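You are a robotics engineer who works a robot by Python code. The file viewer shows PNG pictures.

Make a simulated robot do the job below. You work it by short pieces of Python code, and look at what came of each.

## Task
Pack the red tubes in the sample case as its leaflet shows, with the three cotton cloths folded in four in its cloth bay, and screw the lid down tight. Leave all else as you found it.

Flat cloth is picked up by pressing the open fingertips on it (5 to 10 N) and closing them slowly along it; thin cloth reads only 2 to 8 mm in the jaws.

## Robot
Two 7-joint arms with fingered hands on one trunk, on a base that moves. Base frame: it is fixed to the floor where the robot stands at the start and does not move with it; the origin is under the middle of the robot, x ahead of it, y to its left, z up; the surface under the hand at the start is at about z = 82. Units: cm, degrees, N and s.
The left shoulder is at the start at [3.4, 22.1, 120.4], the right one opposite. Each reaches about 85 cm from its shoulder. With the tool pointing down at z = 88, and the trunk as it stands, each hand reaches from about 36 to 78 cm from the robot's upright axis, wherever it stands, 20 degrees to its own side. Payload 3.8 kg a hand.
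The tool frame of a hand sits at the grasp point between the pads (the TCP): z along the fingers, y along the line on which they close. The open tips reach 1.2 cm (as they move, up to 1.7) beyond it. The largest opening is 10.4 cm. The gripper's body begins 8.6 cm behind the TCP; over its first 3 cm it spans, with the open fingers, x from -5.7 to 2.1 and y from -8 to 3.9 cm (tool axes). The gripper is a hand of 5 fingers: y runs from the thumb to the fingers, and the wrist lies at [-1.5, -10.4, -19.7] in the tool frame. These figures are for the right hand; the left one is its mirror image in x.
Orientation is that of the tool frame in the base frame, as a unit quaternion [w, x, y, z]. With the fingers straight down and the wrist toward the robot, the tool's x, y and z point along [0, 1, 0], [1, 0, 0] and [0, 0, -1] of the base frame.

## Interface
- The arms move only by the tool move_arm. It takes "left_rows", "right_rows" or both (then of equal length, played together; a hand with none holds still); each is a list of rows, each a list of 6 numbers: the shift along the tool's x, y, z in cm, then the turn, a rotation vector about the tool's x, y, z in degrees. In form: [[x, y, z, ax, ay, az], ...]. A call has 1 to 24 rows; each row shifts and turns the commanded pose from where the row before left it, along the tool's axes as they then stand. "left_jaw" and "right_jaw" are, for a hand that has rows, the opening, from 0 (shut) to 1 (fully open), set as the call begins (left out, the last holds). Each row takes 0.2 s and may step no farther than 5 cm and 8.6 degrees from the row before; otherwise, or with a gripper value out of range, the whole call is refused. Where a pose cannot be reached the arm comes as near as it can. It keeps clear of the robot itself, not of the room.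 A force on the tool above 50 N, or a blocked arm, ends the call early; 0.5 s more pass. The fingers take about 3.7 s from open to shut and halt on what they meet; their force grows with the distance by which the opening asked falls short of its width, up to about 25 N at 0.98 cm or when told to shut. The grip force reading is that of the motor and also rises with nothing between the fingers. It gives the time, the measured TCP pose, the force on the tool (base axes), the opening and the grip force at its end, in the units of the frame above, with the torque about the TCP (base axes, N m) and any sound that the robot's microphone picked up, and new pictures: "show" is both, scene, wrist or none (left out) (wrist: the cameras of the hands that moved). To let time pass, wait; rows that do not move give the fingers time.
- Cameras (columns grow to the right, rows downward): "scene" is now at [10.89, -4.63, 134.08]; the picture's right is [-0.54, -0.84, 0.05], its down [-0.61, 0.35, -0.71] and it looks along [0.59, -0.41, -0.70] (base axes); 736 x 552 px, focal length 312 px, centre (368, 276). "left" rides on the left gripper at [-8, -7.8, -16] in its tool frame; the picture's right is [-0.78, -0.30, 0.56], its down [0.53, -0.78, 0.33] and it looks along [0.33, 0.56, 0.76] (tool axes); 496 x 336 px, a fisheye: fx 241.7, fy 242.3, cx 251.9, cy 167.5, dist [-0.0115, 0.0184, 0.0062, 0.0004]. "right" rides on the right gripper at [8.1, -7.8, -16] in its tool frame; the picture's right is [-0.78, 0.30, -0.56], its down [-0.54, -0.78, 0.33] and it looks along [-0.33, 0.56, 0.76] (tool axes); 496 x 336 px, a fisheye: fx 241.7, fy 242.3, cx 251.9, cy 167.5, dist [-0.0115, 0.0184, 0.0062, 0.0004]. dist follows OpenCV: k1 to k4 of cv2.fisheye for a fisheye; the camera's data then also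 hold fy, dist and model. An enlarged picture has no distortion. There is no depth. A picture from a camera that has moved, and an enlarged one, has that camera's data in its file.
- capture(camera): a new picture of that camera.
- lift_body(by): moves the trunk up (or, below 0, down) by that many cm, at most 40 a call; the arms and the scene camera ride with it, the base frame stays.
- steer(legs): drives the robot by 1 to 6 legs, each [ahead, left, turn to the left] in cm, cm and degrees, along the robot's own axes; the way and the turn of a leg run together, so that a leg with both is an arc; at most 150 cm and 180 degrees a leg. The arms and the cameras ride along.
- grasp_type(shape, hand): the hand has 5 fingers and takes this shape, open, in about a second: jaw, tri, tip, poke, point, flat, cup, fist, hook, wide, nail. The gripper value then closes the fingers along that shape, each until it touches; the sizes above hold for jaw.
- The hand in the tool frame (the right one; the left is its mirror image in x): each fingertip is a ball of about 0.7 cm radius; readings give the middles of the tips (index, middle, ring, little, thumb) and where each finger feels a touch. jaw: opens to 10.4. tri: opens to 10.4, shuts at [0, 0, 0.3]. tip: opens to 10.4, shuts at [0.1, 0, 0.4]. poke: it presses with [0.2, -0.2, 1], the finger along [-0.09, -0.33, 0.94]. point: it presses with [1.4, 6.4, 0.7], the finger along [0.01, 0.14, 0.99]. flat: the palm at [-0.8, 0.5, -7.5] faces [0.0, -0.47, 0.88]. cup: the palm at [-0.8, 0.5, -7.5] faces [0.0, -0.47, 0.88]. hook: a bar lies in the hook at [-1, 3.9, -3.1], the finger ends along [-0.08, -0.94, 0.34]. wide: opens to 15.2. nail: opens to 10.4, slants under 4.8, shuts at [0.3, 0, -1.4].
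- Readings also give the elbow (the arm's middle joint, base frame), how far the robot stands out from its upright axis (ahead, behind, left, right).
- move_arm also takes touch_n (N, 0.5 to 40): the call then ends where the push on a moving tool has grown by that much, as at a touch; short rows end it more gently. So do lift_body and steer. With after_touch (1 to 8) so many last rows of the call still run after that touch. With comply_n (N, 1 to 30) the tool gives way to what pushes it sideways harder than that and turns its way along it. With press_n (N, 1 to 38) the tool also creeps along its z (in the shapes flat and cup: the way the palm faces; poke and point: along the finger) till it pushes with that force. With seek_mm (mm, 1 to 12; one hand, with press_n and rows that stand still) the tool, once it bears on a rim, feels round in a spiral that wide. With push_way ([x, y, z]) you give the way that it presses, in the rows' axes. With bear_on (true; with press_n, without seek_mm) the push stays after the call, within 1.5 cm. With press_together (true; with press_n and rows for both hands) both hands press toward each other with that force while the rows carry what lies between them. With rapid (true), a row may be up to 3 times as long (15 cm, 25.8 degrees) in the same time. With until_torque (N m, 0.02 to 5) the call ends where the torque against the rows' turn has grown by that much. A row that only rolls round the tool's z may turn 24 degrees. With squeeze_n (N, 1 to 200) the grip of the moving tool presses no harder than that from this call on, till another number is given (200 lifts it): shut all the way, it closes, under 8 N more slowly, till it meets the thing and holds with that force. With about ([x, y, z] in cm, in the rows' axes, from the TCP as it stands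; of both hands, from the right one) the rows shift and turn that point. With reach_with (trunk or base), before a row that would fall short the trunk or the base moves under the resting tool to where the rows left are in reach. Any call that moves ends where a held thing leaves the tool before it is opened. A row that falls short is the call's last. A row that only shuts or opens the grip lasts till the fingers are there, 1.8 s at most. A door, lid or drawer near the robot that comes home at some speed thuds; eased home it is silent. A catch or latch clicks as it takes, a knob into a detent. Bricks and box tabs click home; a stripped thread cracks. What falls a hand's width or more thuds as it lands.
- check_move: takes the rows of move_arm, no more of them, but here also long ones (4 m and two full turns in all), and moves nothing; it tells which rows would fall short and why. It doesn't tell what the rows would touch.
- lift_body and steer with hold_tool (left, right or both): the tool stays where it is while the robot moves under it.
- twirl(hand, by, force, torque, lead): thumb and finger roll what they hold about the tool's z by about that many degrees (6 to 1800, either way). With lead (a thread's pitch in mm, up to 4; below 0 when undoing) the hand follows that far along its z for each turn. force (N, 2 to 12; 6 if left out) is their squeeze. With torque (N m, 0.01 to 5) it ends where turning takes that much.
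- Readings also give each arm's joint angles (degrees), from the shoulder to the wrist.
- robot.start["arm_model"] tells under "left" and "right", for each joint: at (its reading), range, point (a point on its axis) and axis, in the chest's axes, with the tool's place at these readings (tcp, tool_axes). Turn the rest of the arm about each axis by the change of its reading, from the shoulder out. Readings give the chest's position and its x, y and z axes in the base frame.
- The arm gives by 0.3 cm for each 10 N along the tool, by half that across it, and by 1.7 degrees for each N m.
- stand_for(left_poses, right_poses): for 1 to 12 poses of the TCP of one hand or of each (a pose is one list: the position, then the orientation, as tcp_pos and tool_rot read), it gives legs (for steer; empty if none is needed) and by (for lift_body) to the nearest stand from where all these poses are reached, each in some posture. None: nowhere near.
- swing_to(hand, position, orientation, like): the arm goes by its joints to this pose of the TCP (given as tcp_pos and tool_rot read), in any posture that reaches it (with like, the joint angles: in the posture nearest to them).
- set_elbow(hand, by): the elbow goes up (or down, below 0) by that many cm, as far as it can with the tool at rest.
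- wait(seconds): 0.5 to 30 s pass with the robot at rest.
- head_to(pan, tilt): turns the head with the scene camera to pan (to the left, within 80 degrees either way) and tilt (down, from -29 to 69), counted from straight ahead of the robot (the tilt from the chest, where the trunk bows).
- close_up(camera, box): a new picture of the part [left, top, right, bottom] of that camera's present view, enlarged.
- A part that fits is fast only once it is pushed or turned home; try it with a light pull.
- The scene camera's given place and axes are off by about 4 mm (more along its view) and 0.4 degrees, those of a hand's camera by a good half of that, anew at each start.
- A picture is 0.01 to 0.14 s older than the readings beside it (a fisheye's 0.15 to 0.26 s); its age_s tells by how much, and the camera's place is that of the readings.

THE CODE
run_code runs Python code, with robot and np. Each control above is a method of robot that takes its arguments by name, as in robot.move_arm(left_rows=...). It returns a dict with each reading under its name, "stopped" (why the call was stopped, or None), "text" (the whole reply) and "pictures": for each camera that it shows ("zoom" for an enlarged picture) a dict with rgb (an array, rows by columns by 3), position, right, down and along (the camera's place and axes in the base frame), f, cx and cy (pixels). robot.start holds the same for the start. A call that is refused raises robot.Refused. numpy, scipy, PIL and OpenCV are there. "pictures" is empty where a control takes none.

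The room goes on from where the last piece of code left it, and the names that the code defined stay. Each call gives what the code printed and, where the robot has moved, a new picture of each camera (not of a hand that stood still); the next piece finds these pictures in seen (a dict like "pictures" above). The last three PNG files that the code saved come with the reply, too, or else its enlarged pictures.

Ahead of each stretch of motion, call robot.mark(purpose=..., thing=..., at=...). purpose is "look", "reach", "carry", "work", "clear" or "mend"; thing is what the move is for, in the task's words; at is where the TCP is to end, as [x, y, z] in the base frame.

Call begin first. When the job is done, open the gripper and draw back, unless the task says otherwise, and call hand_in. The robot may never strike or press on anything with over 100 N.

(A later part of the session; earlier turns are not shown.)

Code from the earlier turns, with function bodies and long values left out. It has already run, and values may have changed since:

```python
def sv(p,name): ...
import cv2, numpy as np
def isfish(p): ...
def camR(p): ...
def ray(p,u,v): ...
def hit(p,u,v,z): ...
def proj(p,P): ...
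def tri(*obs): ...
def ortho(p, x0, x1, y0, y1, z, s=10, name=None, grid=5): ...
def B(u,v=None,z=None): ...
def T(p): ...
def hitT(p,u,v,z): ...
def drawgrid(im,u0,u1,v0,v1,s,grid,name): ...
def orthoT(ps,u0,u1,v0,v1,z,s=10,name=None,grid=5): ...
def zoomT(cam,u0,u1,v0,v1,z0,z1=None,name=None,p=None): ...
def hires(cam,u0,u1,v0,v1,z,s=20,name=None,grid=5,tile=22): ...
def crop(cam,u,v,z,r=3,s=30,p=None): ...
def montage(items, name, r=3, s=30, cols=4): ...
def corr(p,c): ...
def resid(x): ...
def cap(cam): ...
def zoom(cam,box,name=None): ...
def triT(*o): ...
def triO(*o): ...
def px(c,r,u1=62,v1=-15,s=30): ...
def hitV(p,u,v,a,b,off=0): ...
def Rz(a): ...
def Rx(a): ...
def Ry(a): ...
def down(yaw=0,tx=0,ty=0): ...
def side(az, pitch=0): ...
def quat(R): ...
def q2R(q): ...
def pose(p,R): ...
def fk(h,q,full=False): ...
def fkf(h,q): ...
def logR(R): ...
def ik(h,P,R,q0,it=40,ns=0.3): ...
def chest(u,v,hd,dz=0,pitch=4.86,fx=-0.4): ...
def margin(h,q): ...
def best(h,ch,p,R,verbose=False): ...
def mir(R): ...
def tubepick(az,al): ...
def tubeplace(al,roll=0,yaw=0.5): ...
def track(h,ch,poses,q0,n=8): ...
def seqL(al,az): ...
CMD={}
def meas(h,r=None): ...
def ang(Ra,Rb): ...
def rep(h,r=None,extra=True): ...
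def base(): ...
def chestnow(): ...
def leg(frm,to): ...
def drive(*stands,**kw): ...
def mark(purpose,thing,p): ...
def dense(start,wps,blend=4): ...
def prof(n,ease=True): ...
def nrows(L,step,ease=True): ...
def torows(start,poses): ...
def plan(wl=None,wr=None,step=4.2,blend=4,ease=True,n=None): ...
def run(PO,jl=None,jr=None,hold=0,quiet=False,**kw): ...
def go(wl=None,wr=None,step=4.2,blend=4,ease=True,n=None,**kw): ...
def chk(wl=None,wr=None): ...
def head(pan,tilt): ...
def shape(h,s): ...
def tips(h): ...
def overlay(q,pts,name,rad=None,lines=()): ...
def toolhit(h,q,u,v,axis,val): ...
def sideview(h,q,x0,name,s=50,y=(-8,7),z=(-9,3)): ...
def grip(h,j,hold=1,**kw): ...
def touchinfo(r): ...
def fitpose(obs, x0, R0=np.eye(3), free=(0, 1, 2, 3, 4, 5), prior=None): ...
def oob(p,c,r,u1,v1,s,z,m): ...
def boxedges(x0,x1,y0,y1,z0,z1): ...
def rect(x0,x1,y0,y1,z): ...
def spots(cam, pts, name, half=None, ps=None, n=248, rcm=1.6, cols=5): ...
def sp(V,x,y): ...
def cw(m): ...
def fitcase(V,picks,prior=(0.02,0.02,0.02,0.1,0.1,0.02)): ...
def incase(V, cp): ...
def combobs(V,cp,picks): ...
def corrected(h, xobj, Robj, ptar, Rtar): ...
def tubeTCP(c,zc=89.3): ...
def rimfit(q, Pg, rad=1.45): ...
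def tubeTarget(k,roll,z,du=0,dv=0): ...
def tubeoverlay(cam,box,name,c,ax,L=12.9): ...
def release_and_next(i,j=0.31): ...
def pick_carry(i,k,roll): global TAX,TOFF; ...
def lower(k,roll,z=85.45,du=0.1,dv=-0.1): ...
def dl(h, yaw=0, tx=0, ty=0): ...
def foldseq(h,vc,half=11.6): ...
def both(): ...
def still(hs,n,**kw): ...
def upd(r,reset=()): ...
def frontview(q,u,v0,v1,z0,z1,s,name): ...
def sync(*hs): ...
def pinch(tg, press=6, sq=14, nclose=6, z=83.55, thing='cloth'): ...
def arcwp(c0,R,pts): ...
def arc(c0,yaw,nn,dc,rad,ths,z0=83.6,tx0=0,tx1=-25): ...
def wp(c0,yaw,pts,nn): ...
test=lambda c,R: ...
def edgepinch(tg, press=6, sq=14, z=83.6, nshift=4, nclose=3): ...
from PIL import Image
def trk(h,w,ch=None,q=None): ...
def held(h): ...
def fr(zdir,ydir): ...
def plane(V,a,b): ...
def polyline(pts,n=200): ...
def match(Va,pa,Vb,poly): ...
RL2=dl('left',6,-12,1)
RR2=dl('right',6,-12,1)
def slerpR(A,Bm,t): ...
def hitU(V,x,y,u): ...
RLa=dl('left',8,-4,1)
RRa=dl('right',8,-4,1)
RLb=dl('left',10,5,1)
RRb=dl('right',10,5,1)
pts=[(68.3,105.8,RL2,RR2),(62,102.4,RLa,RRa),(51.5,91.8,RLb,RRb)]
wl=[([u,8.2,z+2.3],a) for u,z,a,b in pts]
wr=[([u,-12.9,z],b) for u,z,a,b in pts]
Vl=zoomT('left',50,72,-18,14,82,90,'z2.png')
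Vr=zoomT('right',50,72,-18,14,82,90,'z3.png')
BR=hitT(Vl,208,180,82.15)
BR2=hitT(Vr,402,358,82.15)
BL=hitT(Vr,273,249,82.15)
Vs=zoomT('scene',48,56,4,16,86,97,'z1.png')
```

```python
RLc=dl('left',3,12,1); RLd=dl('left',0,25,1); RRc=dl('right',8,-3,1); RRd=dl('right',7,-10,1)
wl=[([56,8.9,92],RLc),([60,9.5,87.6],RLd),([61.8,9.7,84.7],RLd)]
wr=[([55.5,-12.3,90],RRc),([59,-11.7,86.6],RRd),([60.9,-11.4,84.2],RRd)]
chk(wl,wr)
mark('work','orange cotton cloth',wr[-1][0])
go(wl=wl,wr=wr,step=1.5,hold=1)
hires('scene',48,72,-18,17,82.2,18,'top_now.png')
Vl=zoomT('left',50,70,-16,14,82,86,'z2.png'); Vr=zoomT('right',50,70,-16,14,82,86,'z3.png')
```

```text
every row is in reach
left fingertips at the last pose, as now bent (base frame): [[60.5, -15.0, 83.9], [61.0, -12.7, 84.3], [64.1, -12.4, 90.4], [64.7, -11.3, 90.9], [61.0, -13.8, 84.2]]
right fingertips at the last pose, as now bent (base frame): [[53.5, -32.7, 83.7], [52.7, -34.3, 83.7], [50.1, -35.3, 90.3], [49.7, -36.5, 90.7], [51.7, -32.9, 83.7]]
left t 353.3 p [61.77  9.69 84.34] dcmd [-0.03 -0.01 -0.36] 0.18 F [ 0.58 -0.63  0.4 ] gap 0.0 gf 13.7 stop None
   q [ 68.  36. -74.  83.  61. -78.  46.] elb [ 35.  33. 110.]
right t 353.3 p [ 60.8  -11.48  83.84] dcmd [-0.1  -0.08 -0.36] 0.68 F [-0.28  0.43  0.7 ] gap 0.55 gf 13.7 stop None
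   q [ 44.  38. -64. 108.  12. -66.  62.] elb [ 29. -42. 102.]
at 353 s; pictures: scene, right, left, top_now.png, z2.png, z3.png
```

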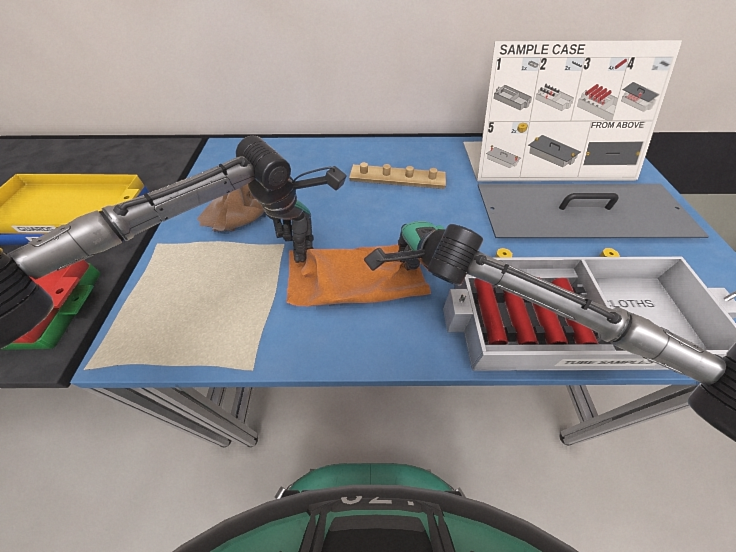

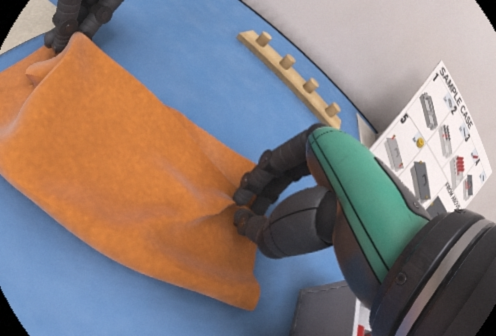

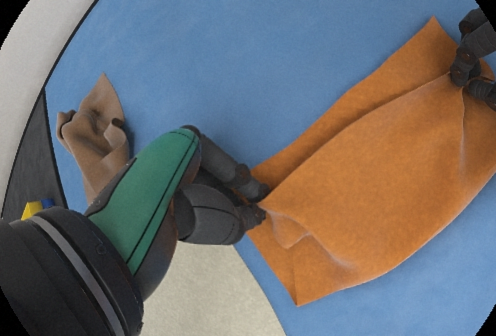

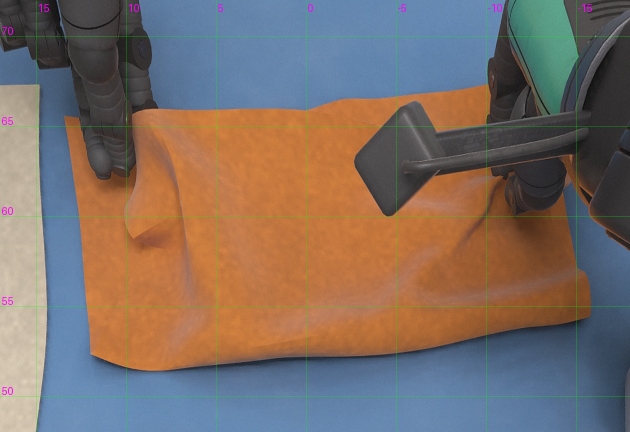

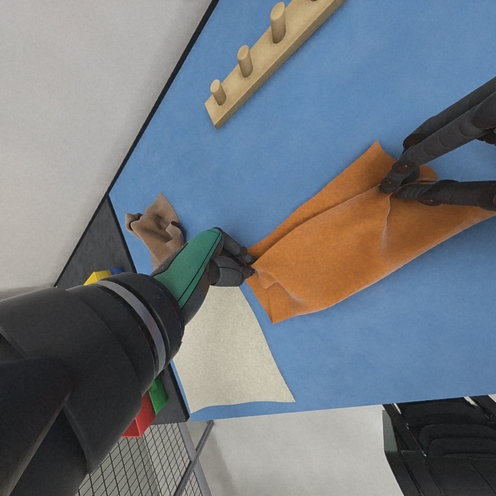

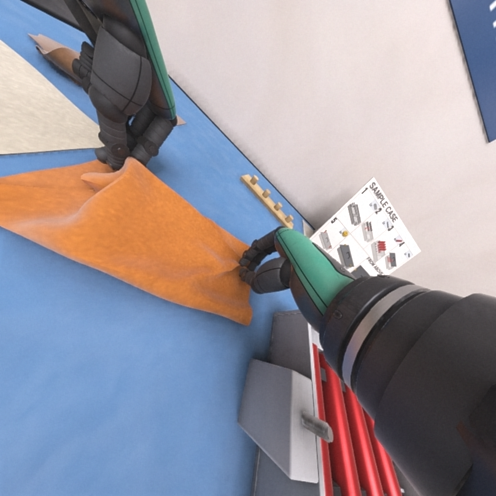

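```python
pl,pr=CMD['left'][0].copy(),CMD['right'][0].copy()
mark('clear','orange cotton cloth',[56,-12,96])
run({'left':[(pl+np.array([0.5,0.8,0.3])*k/4,RLd) for k in (1,2,3,4,4)],'right':[(pr+np.array([1.2,0.1,0.1])*k/4,RRd) for k in (1,2,3,4,4)]},jl=0.28,jr=0.28,quiet=True)
RL9=dl('left',60,0,0); RR9=dl('right',60,0,0)
go(wl=[(CMD['left'][0]+[0.5,1.5,4],RLd),([65,12,95],RL9)],wr=[(CMD['right'][0]+[0,0,4],RRd),([56,-13,95],RR9)],step=3,hold=1)
hires('scene',48,72,-18,17,82.2,18,'top_now.png')
Vs=zoomT('scene',50,70,-17,15,82,85,'z1.png')
```

```text
left t 358.3 p [64.99 11.97 94.65] dcmd [-0.01 -0.03 -0.35] 0.21 F [ 0.3 -0.2  0.4] gap 2.95 gf 0.0 stop None
   q [ 68.  47. -62.  87.  88. -63. -29.] elb [ 32.  38. 112.]
right t 358.3 p [ 56.01 -13.02  94.68] dcmd [ 0.01 -0.02 -0.32] 0.4 F [-0.19 -0.07  0.3 ] gap 3.05 gf 0.0 stop None
   q [ 62.  51. -61. 111.  76. -62.  -7.] elb [ 31. -47. 111.]
at 358 s; pictures: scene, right, left, top_now.png, z1.png
```

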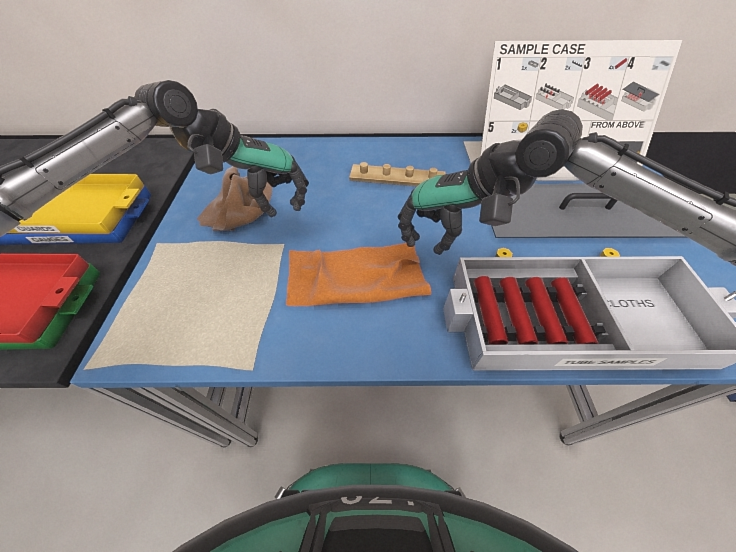

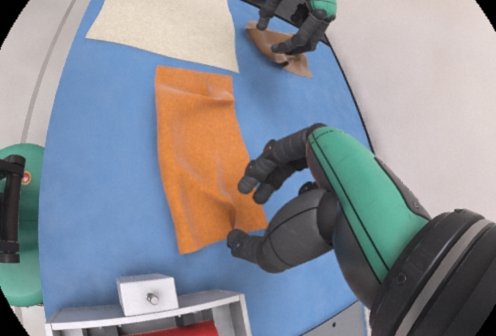

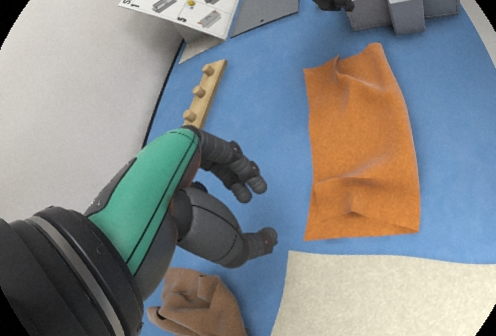

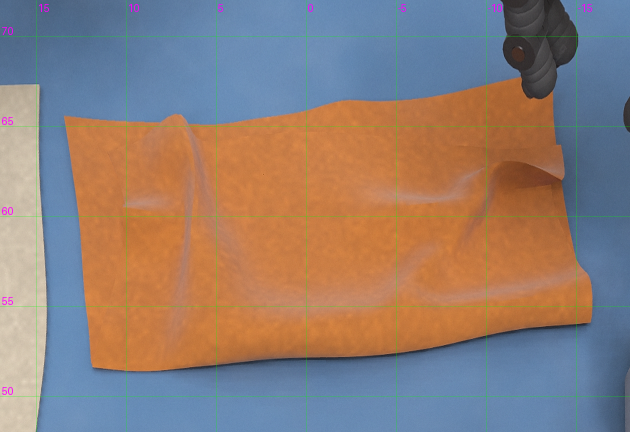

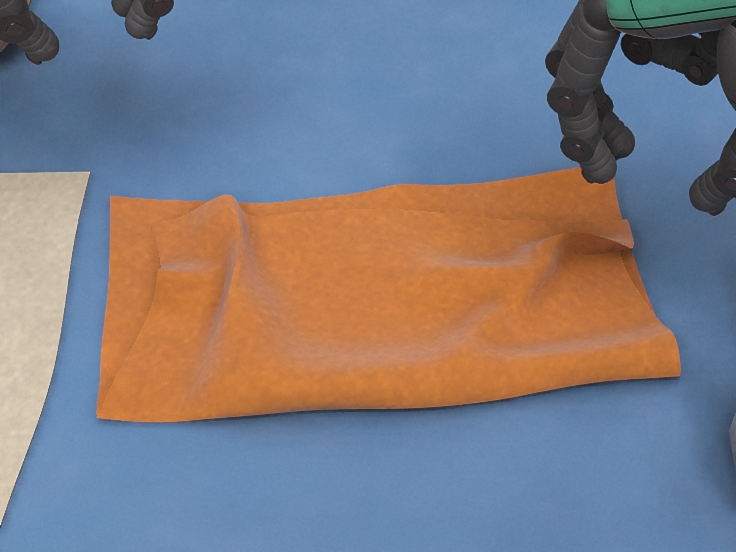

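```python
def enh(name,out=None):
    im=np.array(Image.open(name).convert('RGB')).astype(np.float32); g=im[...,0]*0.6+im[...,1]*0.4
    g=cv2.GaussianBlur(g,(0,0),1.2); d=g-cv2.GaussianBlur(g,(0,0),12)
    Image.fromarray(np.clip(im*0.55+70+d[...,None]*9,0,255).astype(np.uint8)).save(out or name)
Vs=zoomT('scene',61,69,-6,6,82,83,'z1.png'); Vl=zoomT('left',61,69,-6,6,82,83,'z2.png'); Vr=zoomT('right',61,69,-6,6,82,83,'z3.png')
for n in ('z1.png','z2.png','z3.png'): enh(n)
```

```text
at 358 s; pictures: z1.png, z2.png, z3.png
```

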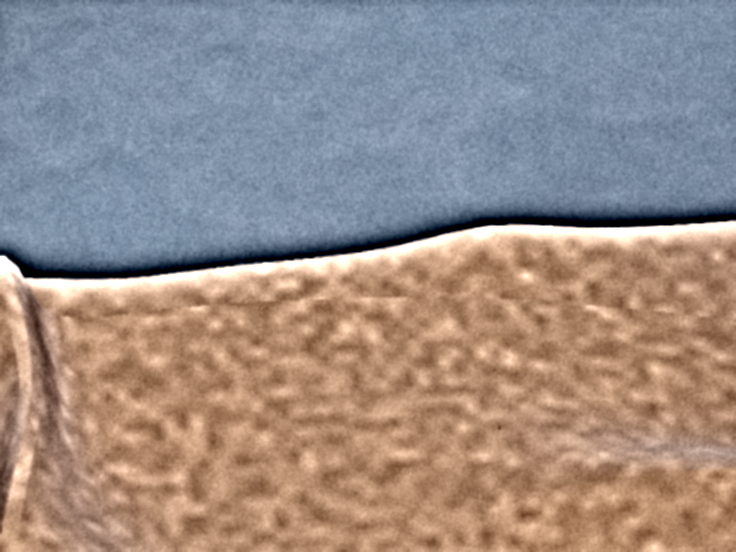

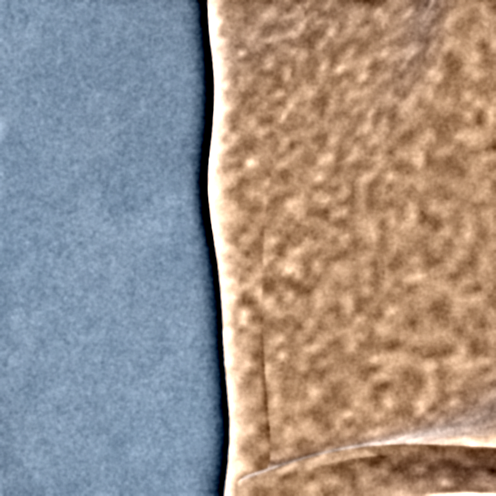

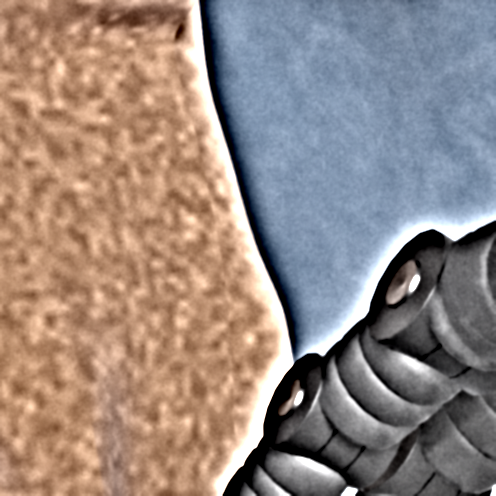

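```python
print('scene bottom',[hitT(Vs,*q,82.2)[:2].round(2) for q in [(150,274),(270,262),(380,248),(490,225),(600,225)]])
print('scene top   ',[hitT(Vs,*q,82.5)[:2].round(2) for q in [(150,312),(270,301),(380,296),(490,297),(600,306)]])
print('left bottom ',[hitT(Vl,*q,82.2)[:2].round(2) for q in [(228,400),(222,320),(214,250),(208,190),(212,110)]])
print('left top    ',[hitT(Vl,*q,82.5)[:2].round(2) for q in [(266,400),(262,320),(262,250)]])
RLf=dl('left',85,0,0); RRf=dl('right',95,0,0)
print(RLf.round(2)); print(RRf.round(2))
chk([([65,-0.5,88],RLf),([65,-0.5,83.3],RLf),([65,-0.5,100],RLf)],[([53.5,-1.7,88],RRf),([53.5,-1.7,83.3],RRf),([53.5,-1.7,100],RRf)])
ql=trk('left',[([65,-0.5,88],RLf),([65,-0.5,83.3],RLf),([62,-4,102],RLf)]); qr=trk('right',[([53.5,-1.7,88],RRf),([53.5,-1.7,83.3],RRf),([50.5,-4,102],RRf)])
print(base())
for bu,bv in [(9,-4.55),(9,-25),(5,-35),(3,-48)]:
    print('base',bu,bv); ch=chest(bu,bv,0)
    trk('left',[([54.7,-44,102],dl('left',90)),([54.7,-57.5,87],dl('left',90))],ch,ql); trk('right',[([43.2,-44,102],dl('right',90)),([43.2,-57.5,87],dl('right',90))],ch,qr)
```

```text
scene bottom [array([65.21,  4.24]), array([65.52,  2.04]), array([65.87,  0.03]), array([66.45, -2.  ]), array([66.46, -4.05])]
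scene top    [array([64.03,  4.12]), array([64.3 ,  1.96]), array([64.43, -0.04]), array([64.41, -2.05]), array([64.2 , -4.05])]
left bottom  [array([65.22,  3.99]), array([65.51,  1.73]), array([65.86, -0.36]), array([66.15, -2.24]), array([66.19, -4.8 ])]
left top     [array([64.12,  4.17]), array([64.32,  1.99]), array([64.42, -0.01])]
[[ 1.    0.09  0.  ]
 [ 0.09 -1.    0.  ]
 [ 0.    0.   -1.  ]]
[[-1.   -0.09  0.  ]
 [-0.09  1.    0.  ]
 [ 0.    0.   -1.  ]]
every row is in reach
left fingertips at the last pose, as now bent (base frame): [[58.8, -26.4, 99.2], [60.4, -26.9, 99.2], [62.7, -24.6, 105.1], [63.8, -24.8, 105.7], [60.8, -22.4, 99.3]]
right fingertips at the last pose, as now bent (base frame): [[49.1, -19.1, 99.3], [50.7, -19.6, 99.3], [51.4, -22.9, 105.2], [52.5, -23.3, 105.9], [48.5, -23.6, 99.4]]
left [65.  -0.5 88. ] margin 46.5 err 0.0 elbow z 108.3 [ 66.  23. -64.  66.  90. -68. -54.]
left [65.  -0.5 83.3] margin 43.6 err 0.0 elbow z 106.2 [ 62.  21. -62.  61.  87. -66. -59.]
left [ 62  -4 102] margin 37.7 err 0.0 elbow z 106.8 [ 76.  25. -61.  80.  91. -77. -37.]
right [53.5 -1.7 88. ] margin 34.5 err 0.0 elbow z 106.6 [ 61.  29. -68.  92.  85. -66. -43.]
right [53.5 -1.7 83.3] margin 49.5 err 0.0 elbow z 104.5 [ 57.  28. -69.  88.  83. -63. -47.]
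right [ 50.5  -4.  102. ] margin 37.6 err 0.0 elbow z 105.3 [ 72.  36. -62. 106.  95. -76. -30.]
(np.float64(9.10824459816557), np.float64(-4.542332037619853), np.float64(0.10000000000000142))
base 9 -4.55
left [ 54.7 -44.  102. ] margin 0.0 err 32.38 elbow z 113.4 [105. -23. -65.   2. 100. -67. -59.]
left [ 54.7 -57.5  87. ] margin 0.0 err 39.41 elbow z 113.3 [ 77. -23. -73.  16.  87. -40. -57.]
right [ 43.2 -44.  102. ] margin 25.9 err 0.0 elbow z 112.4 [ 55.  99. -52. 105. 132. -83. -86.]
right [ 43.2 -57.5  87. ] margin 31.4 err 0.0 elbow z 118.2 [  49.   87.  -66.   70.  131.  -84. -117.]
base 9 -25
left [ 54.7 -44.  102. ] margin 24.6 err 0.0 elbow z 113.2 [ 83.   2. -72.  73.  87. -69. -23.]
left [ 54.7 -57.5  87. ] margin 0.0 err 15.14 elbow z 112.1 [ 75. -23. -79.  19.  90. -53. -47.]
right [ 43.2 -44.  102. ] margin 16.7 err 0.0 elbow z 112.3 [ 60.  80. -51. 127. 115. -71. -48.]
right [ 43.2 -57.5  87. ] margin 17.6 err 0.0 elbow z 118.2 [ 42.  90. -60. 110. 122. -60. -87.]
base 5 -35
left [ 54.7 -44.  102. ] margin 38.0 err 0.0 elbow z 113.2 [ 80.  15. -67.  78.  91. -73. -32.]
left [ 54.7 -57.5  87. ] margin 9.1 err 0.0 elbow z 110.4 [ 72. -14. -75.  41.  86. -58. -46.]
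right [ 43.2 -44.  102. ] margin 24.0 err 0.0 elbow z 112.3 [ 69.  57. -59. 120. 102. -73. -32.]
right [ 43.2 -57.5  87. ] margin 23.8 err 0.0 elbow z 113.3 [ 47.  73. -59. 111. 107. -61. -66.]
base 3 -48
left [ 54.7 -44.  102. ] margin 36.6 err 0.0 elbow z 113.2 [ 77.  32. -63.  84.  98. -78. -43.]
left [ 54.7 -57.5  87. ] margin 32.9 err 0.0 elbow z 108.0 [ 68.  10. -71.  64.  86. -63. -46.]
right [ 43.2 -44.  102. ] margin 35.8 err 0.0 elbow z 112.3 [ 77.  33. -68. 108.  91. -71. -19.]
right [ 43.2 -57.5  87. ] margin 31.9 err 0.0 elbow z 109.2 [ 56.  54. -68. 110.  92. -60. -45.]
at 358 s; pictures: scene
```

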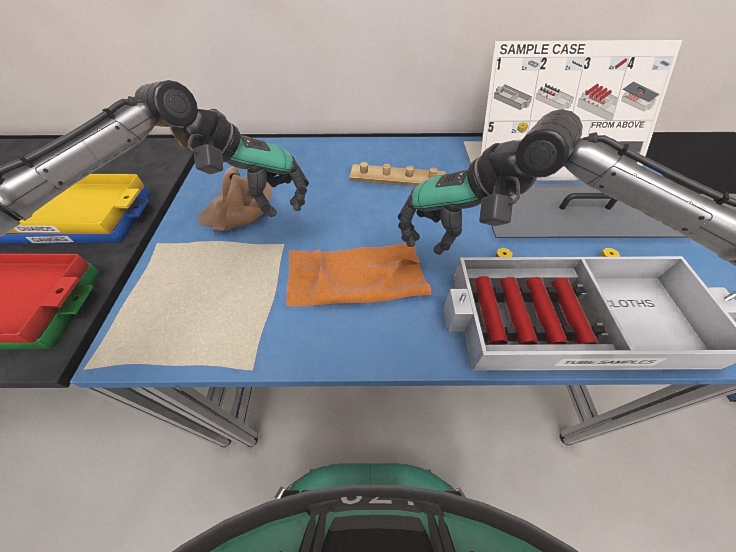

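```python
RLf=dl('left',82,0,1); RRf=dl('right',97,0,1)
pl=np.array([65.15,-0.1,84.4]); pr=np.array([53.7,-1.75,85.2])
mark('reach','orange cotton cloth',[65.15,-0.1,83.3])
go(wl=[(pl+[0,2,4.5],RLf),(pl,RLf)],wr=[(pr+[0,-2,4.5],RRf),(pr,RRf)],step=3,hold=2)
print(tips('left').round(2)); print(tips('right').round(2))
Vl=zoomT('left',62,68,-5,5,82,85,'z2.png'); Vs=zoomT('scene',50,68,-8,8,82,86,'z1.png')
```

```text
left t 361.2 p [65.08 -0.11 84.  ] dcmd [-0.07 -0.01 -0.4 ] 0.39 F [ 0.24 -0.33  0.3 ] gap 2.95 gf 0.0 stop None
   q [ 65.  23. -67.  63.  91. -63. -55.] elb [ 37.  27. 107.]
right t 361.2 p [53.73 -1.74 84.88] dcmd [ 0.03  0.01 -0.32] 0.47 F [-0.02  0.32  0.4 ] gap 3.05 gf 0.0 stop None
   q [ 59.  27. -68.  87.  86. -66. -48.] elb [ 35. -37. 105.]
[[64.57 -2.33 83.68]
 [66.3  -2.13 83.54]
 [67.63  1.   89.38]
 [68.58  1.18 90.11]
 [64.75  2.18 83.73]]
[[52.62  0.41 84.55]
 [54.4   0.51 84.5 ]
 [56.37 -2.13 90.31]
 [57.66 -2.09 90.95]
 [53.96 -4.01 84.6 ]]
at 361 s; pictures: scene, right, left, z2.png, z1.png
```

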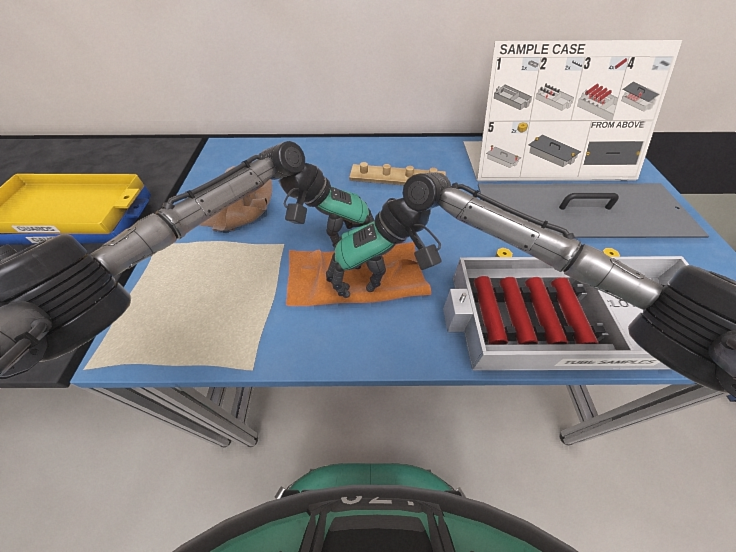

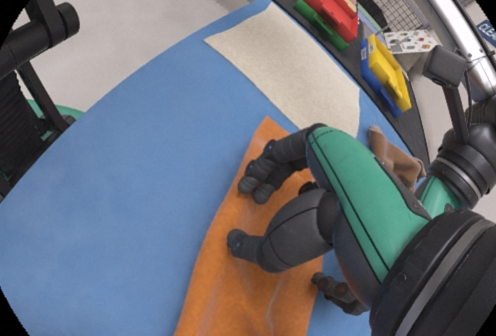

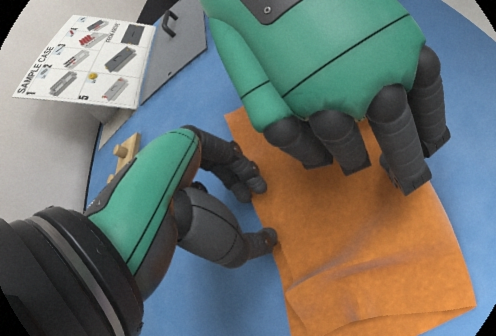

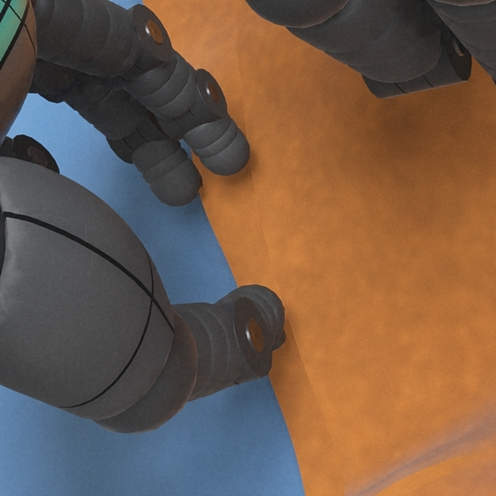

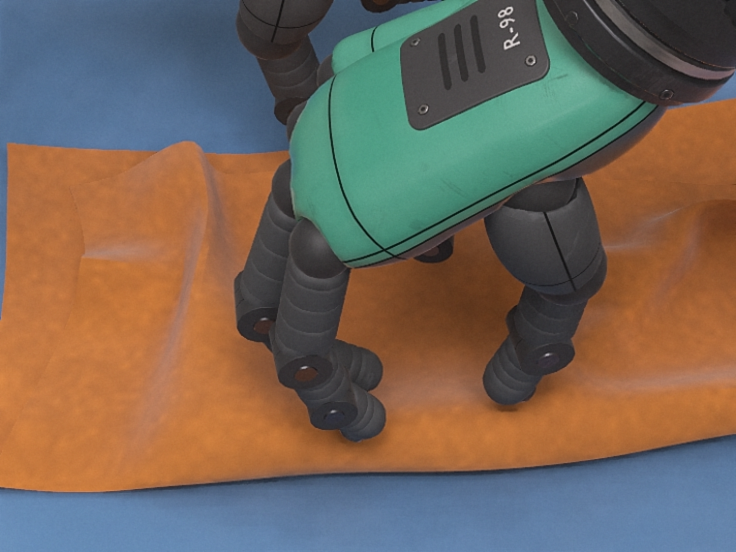

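```python
t=tips('left'); g=t[[0,1,4]].copy(); g[:,2]=82.25
overlay(Vl,list(g)+list(t[[0,1,4]]),'z2.png',rad=0.15)
print('bottom',[hitT(Vl,*q,82.2)[:2].round(2) for q in [(203,205),(235,285),(272,385),(292,450)]])
print('top',[hitT(Vl,*q,82.5)[:2].round(2) for q in [(250,175),(264,240),(290,330),(318,410)]])
```

```text
bottom [array([66.28, -1.75]), array([65.78,  0.79]), array([65.33,  3.5 ]), array([65.17,  5.04])]
top [array([64.46, -1.89]), array([64.5 ,  0.01]), array([64.36,  2.44]), array([64.13,  4.38])]
at 361 s; pictures: z2.png
```

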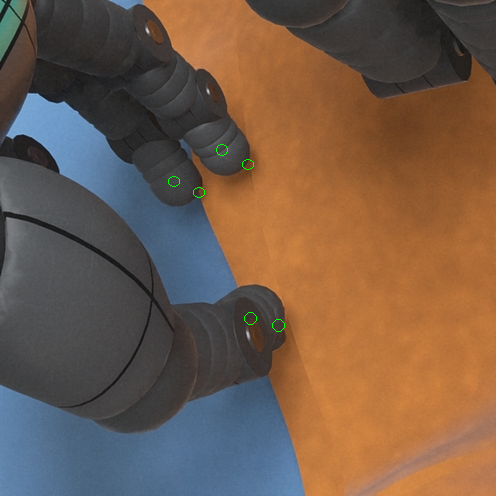

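```python
RLf=dl('left',86.5,0,1)
r=edgepinch({'left':(65.1,-0.1,RLf,1.7),'right':(53.65,-1.75,RRf,-1.15)},press=7,z=83.75,nshift=5,nclose=2)
print(held('left'),held('right'))
Vl=zoomT('left',58,68,-8,4,82,86,'z2.png'); Vr=zoomT('right',50,60,-8,4,82,86,'z3.png')
```

```text
left t 365.6 p [65.11 -1.81 83.28] dcmd [0. 0. 0.] 0.0 F [ 0.8  -0.65  6.9 ] gap 0.0 gf 14.4 stop None
   q [ 65.  18. -66.  56.  92. -65. -61.] elb [ 38.  25. 107.]
right t 365.6 p [53.72 -2.72 82.98] dcmd [0. 0. 0.] 0.0 F [-0.26  1.19  7.4 ] gap 1.05 gf 14.0 stop None
   q [ 58.  28. -69.  86.  87. -64. -51.] elb [ 35. -37. 105.]
left [[-1.05, 0.53, 0.41], [0.54, 0.31, 0.42]] [0.12, -0.93, 0.38]
right [[0.78, 1.08, 0.29], [-0.82, 0.82, 0.33]] [0.21, -0.4, 0.01]
1.35 1.35
at 366 s; pictures: scene, right, left, z2.png, z3.png
```

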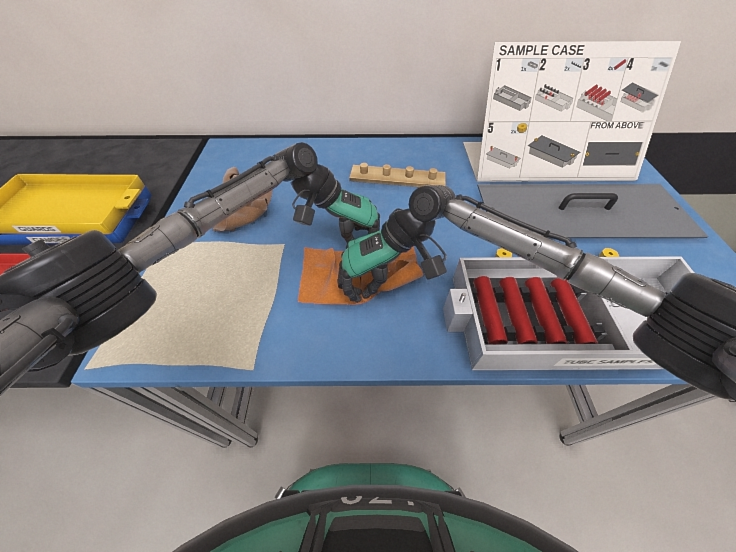

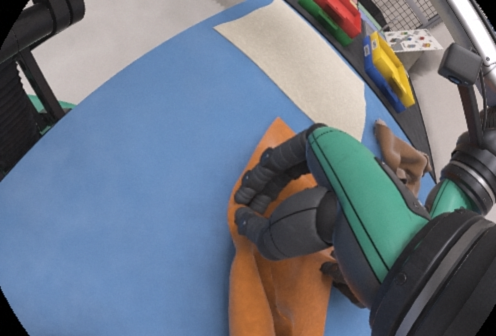

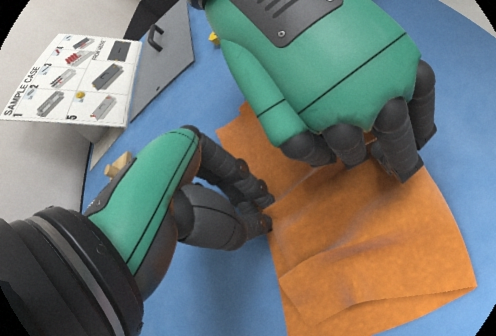

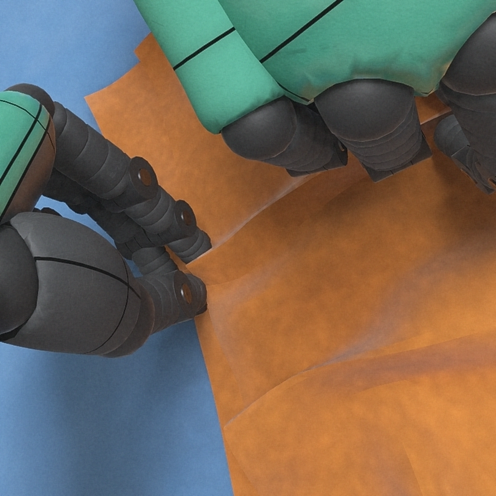

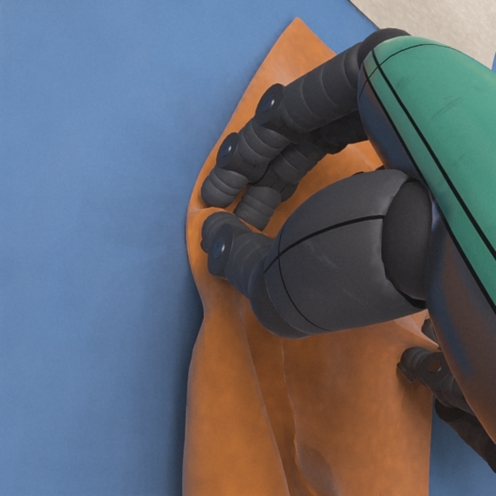

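```python
sync('left','right'); pl,pr=CMD['left'][0].copy(),CMD['right'][0].copy()
RL9=dl('left',90,0,1); RR9=dl('right',91,0,1)
mark('work','orange cotton cloth',[50.5,-2.3,100])
go(wl=[(pl+[0,0,5],RLf),([64,-2.3,100],RL9)],wr=[(pr+[0,0,5.3],RRf),([52.6,-2.3,100],RR9)],step=2.0,hold=2)
print(held('left'),held('right'))
Vs=zoomT('scene',50,66,-10,6,82,101,'z1.png'); Vl=zoomT('left',50,66,-8,4,84,100,'z2.png'); Vr=zoomT('right',50,66,-8,4,84,100,'z3.png')
```

```text
left t 368.4 p [64.1  -2.31 99.62] dcmd [ 0.1  -0.01 -0.38] 0.45 F [ 0.24 -0.33  0.  ] gap 0.0 gf 13.9 stop None
   q [ 77.  22. -62.  70.  95. -79. -48.] elb [ 40.  27. 113.]
right t 368.4 p [52.74 -2.31 99.52] dcmd [ 0.14 -0.01 -0.48] 0.53 F [-0.19 -0.07 -0.2 ] gap 1.05 gf 14.3 stop None
   q [ 71.  31. -63. 100.  90. -75. -29.] elb [ 37. -39. 111.]
1.4 1.35
at 370 s; pictures: scene, right, left, z1.png, z2.png, z3.png
```

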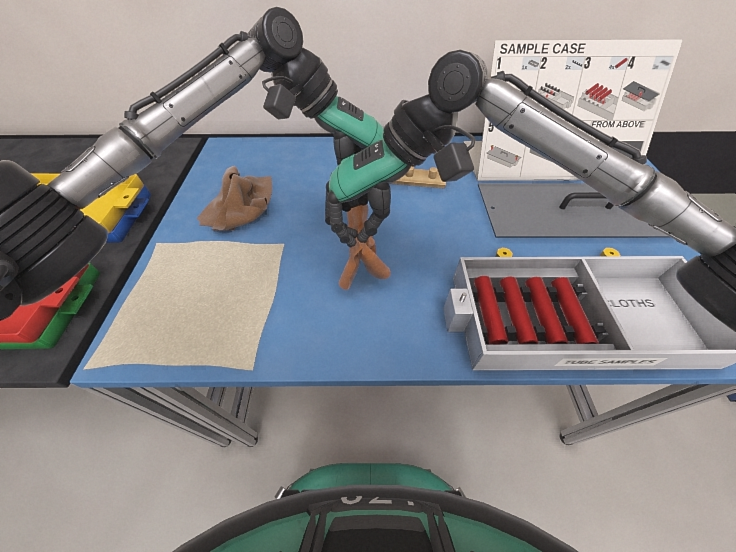

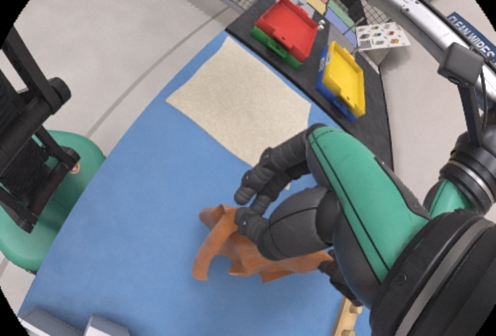

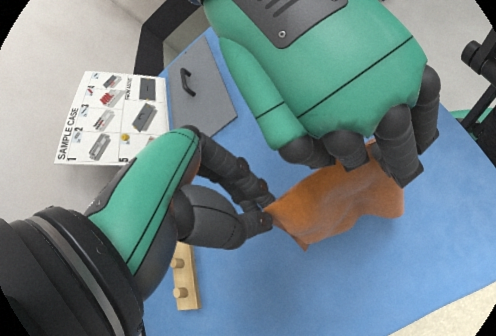

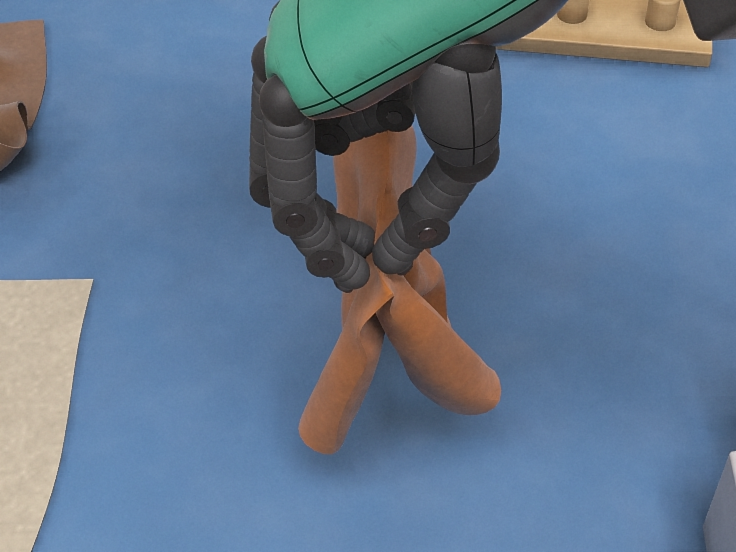

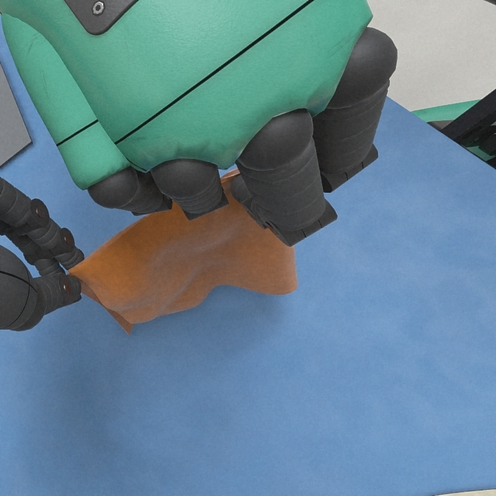

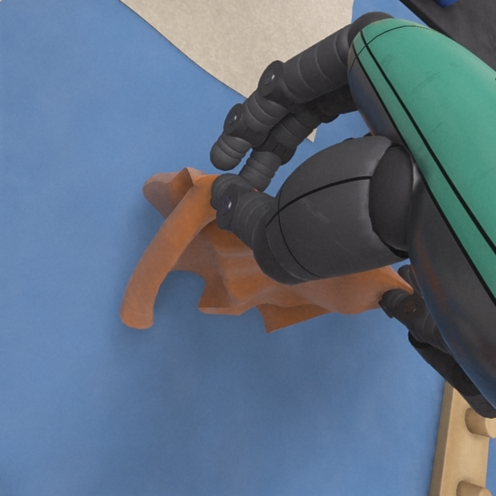

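```python
mark('carry','orange cotton cloth',[43.7,-37,105.8])
go(wl=[([61.2,-1.5,105.9],RL9)],wr=[([49.8,-1.5,105.9],RR9)],step=2.5)
drive((3.0,-41,0))
rep('left'); rep('right'); print(held('left'),held('right'))
hires('scene',36,66,-68,-28,88.5,16,'top_now.png')
```

```text
left t 371.2 p [ 61.28  -1.53 105.53] dcmd [ 0.08 -0.03 -0.37] 0.45 F [ 0.24 -0.33  0.2 ] gap 0.0 gf 13.9 stop None
   q [ 80.  27. -59.  79.  97. -84. -41.] elb [ 39.  29. 115.]
right t 371.2 p [ 49.94  -1.43 105.39] dcmd [ 0.14  0.07 -0.51] 0.5 F [ 0.04 -0.09  0.1 ] gap 1.05 gf 13.6 stop None
   q [ 75.  31. -60. 106.  92. -80. -21.] elb [ 38. -39. 113.]
base [  2.97 -41.55  -0.1 ] stop None
left t 374.1 p [ 55.12 -39.04 105.54] dcmd [0. 0. 0.] 0.0 F [ 0.24 -0.33  0.3 ] gap 0.0 gf 13.8 stop None
   q [ 80.  26. -59.  79.  97. -84. -42.] elb [ 33.  -9. 115.]
right t 374.1 p [ 43.79 -38.88 105.38] dcmd [0. 0. 0.] 0.0 F [-0.07  0.19  0.1 ] gap 1.05 gf 14.2 stop None
   q [ 75.  31. -60. 106.  92. -80. -21.] elb [ 32. -76. 113.]
1.4 1.35
at 375 s; pictures: scene, right, left, top_now.png
```

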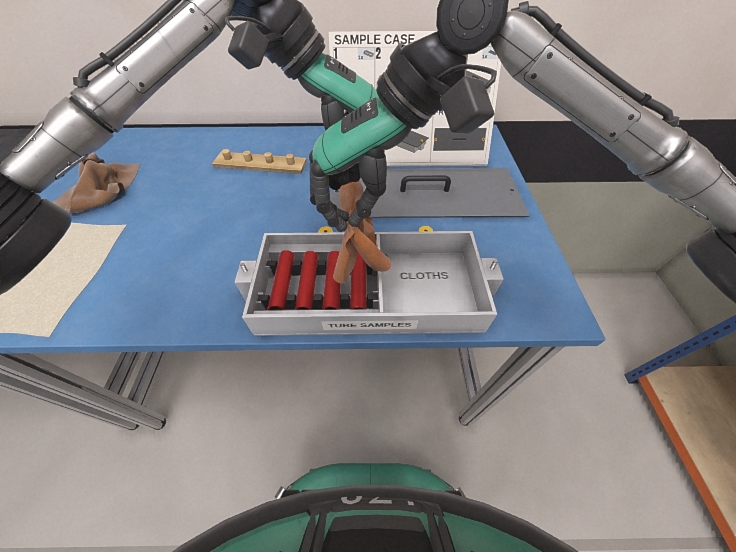

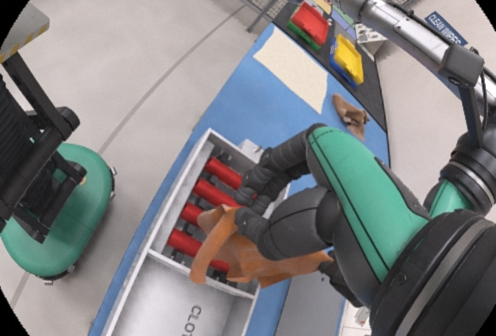

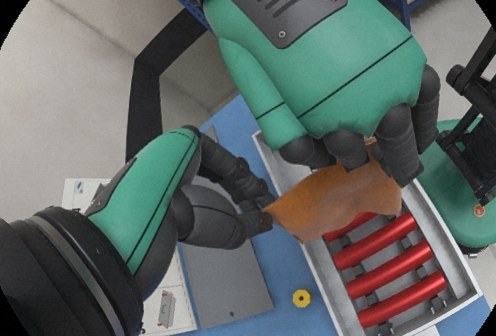

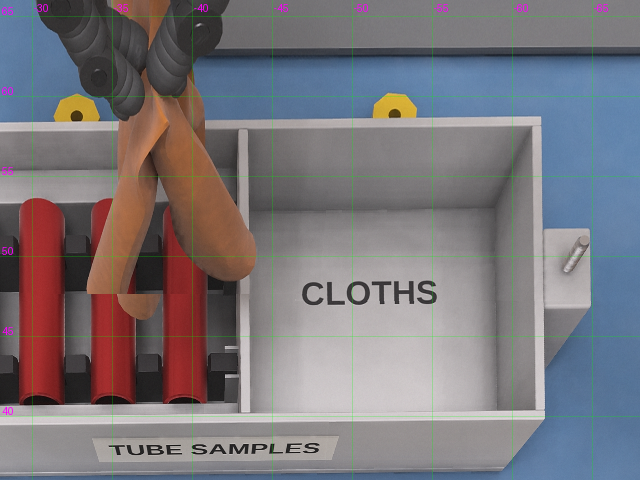

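```python
def lean(R,th): return Rx(th)@R
path=[(-39,101,22),(-42.5,98.8,22),(-47,96,22),(-52.5,92.5,22),(-57.3,89.2,20)]
wl=[([55.3,v,z],lean(RL9,t)) for v,z,t in path]; wr=[([43.9,v,z],lean(RR9,t)) for v,z,t in path]
chk(wl,wr); trk('left',wl); trk('right',wr)
mark('carry','orange cotton cloth',wr[-1][0])
go(wl=wl[:3],wr=wr[:3],step=1.8,hold=1)
Vs=zoomT('scene',40,58,-60,-36,82,98,'z1.png')
```

```text
every row is in reach
left fingertips at the last pose, as now bent (base frame): [[28.9, -73.8, 88.7], [30.5, -74.2, 88.6], [31.7, -76.5, 95.5], [32.9, -77.0, 96.0], [30.4, -72.9, 89.1]]
right fingertips at the last pose, as now bent (base frame): [[19.1, -68.3, 89.4], [20.6, -69.0, 89.3], [20.9, -73.0, 95.3], [22.0, -73.6, 95.6], [19.1, -69.9, 89.1]]
left [ 55.3 -39.  101. ] margin 28.7 err 0.0 elbow z 115.4 [ 91.  19. -80.  72.  93. -86. -37.]
left [ 55.3 -42.5  98.8] margin 29.4 err 0.0 elbow z 118.7 [ 91.  13. -83.  68.  94. -83. -36.]
left [ 55.3 -47.   96. ] margin 27.8 err 0.0 elbow z 117.3 [ 88.   5. -83.  60.  91. -81. -36.]
left [ 55.3 -52.5  92.5] margin 15.1 err 0.0 elbow z 115.8 [ 85.  -8. -82.  44.  87. -78. -39.]
left [ 55.3 -57.3  89.2] margin 0.0 err 2.44 elbow z 115.1 [ 82. -23. -78.  18.  84. -74. -50.]
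right [ 43.9 -39.  101. ] margin 34.0 err 0.0 elbow z 106.6 [ 55.  40. -52. 110. 100. -60. -40.]
right [ 43.9 -42.5  98.8] margin 33.7 err 0.0 elbow z 104.9 [ 47.  43. -45. 110. 101. -63. -46.]
right [ 43.9 -47.   96. ] margin 33.7 err 0.0 elbow z 103.8 [ 38.  47. -38. 109. 104. -66. -54.]
right [ 43.9 -52.5  92.5] margin 35.0 err 0.0 elbow z 103.1 [ 29.  49. -30. 106. 107. -70. -64.]
right [ 43.9 -57.3  89.2] margin 38.7 err 0.0 elbow z 102.9 [ 24.  51. -25. 101. 107. -74. -72.]
left t 381.4 p [ 55.32 -47.13  95.94] dcmd [ 0.02 -0.13 -0.06] 0.3 F [ 0.97 -0.26  0.5 ] gap 0.0 gf 14.3 stop None
   q [ 83.   4. -73.  60.  81. -85. -36.] elb [ 35. -20. 115.]
right t 381.4 p [ 43.87 -47.05  95.96] dcmd [-0.03 -0.05 -0.04] 0.16 F [ 0.19 -1.    0.8 ] gap 1.05 gf 14.0 stop None
   q [ 45.  51. -46. 110. 109. -61. -55.] elb [ 21. -85. 106.]
at 382 s; pictures: scene, right, left, z1.png
```

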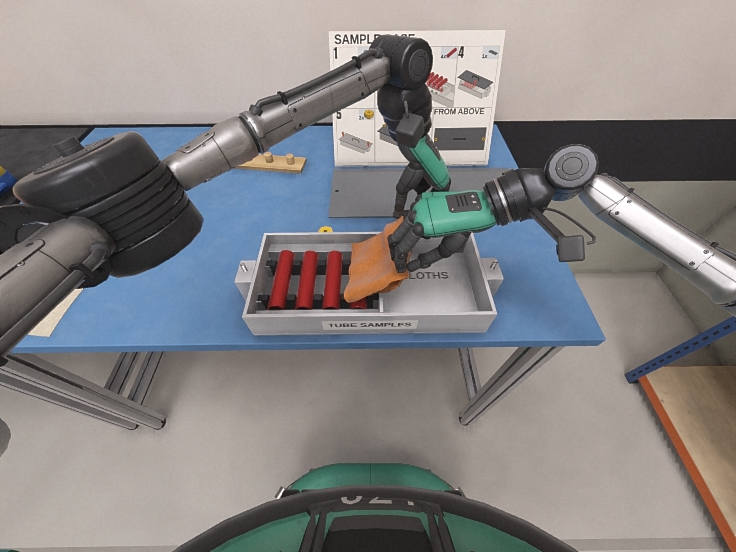

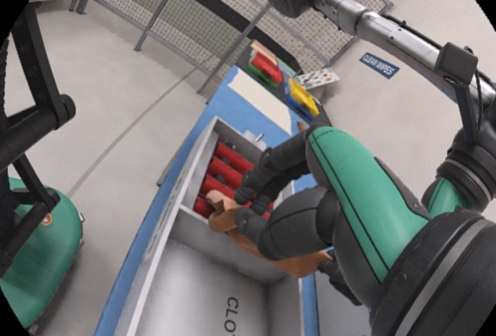

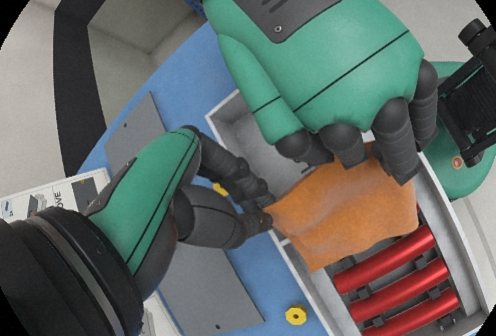

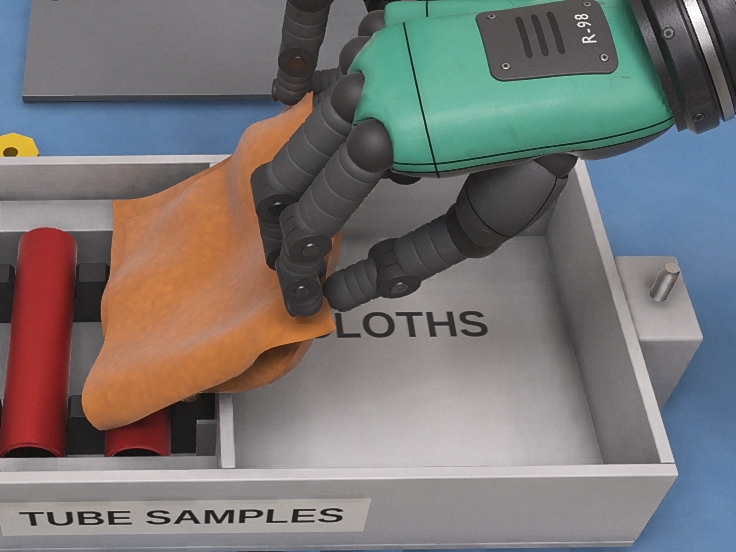

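```python
wl=[([55.3,-52.5,92.3],lean(RL9,17)),([55.3,-57.3,89.0],lean(RL9,12))]; wr=[([43.9,-52.5,92.3],lean(RR9,21)),([43.9,-57.3,89.2],lean(RR9,18))]
go(wl=wl,wr=wr,step=1.5,hold=1,touch_n=6)
print(tips('left').round(1)); print(tips('right').round(1))
Vs=zoomT('scene',40,58,-64,-40,82,92,'z1.png'); Vl=zoomT('left',42,58,-60,-42,82,89,'z2.png'); Vr=zoomT('right',40,58,-60,-42,82,89,'z3.png')
```

```text
left t 387.2 p [ 55.28 -57.42  88.97] dcmd [-0.02 -0.12 -0.03] 0.24 F [ 0.54 -0.    0.4 ] gap 0.0 gf 14.4 stop None
   q [ 81. -13. -82.  36.  91. -68. -45.] elb [ 34. -29. 114.]
right t 387.2 p [ 43.87 -57.39  89.22] dcmd [-0.03 -0.09  0.02] 0.26 F [-0.11 -0.26  0.7 ] gap 1.05 gf 14.1 stop None
   q [ 35.  60. -42. 102. 115. -66. -73.] elb [ 16. -88. 107.]
[[ 54.2 -57.9  88.5]
 [ 55.9 -57.7  88.4]
 [ 58.  -58.4  95.4]
 [ 59.1 -58.3  95.9]
 [ 55.4 -56.4  88.8]]
[[ 43.1 -56.3  89.3]
 [ 44.7 -56.5  89.2]
 [ 46.5 -59.8  95.4]
 [ 47.7 -60.1  95.6]
 [ 43.7 -57.8  89.1]]
at 387 s; pictures: scene, right, left, z1.png, z2.png, z3.png
```

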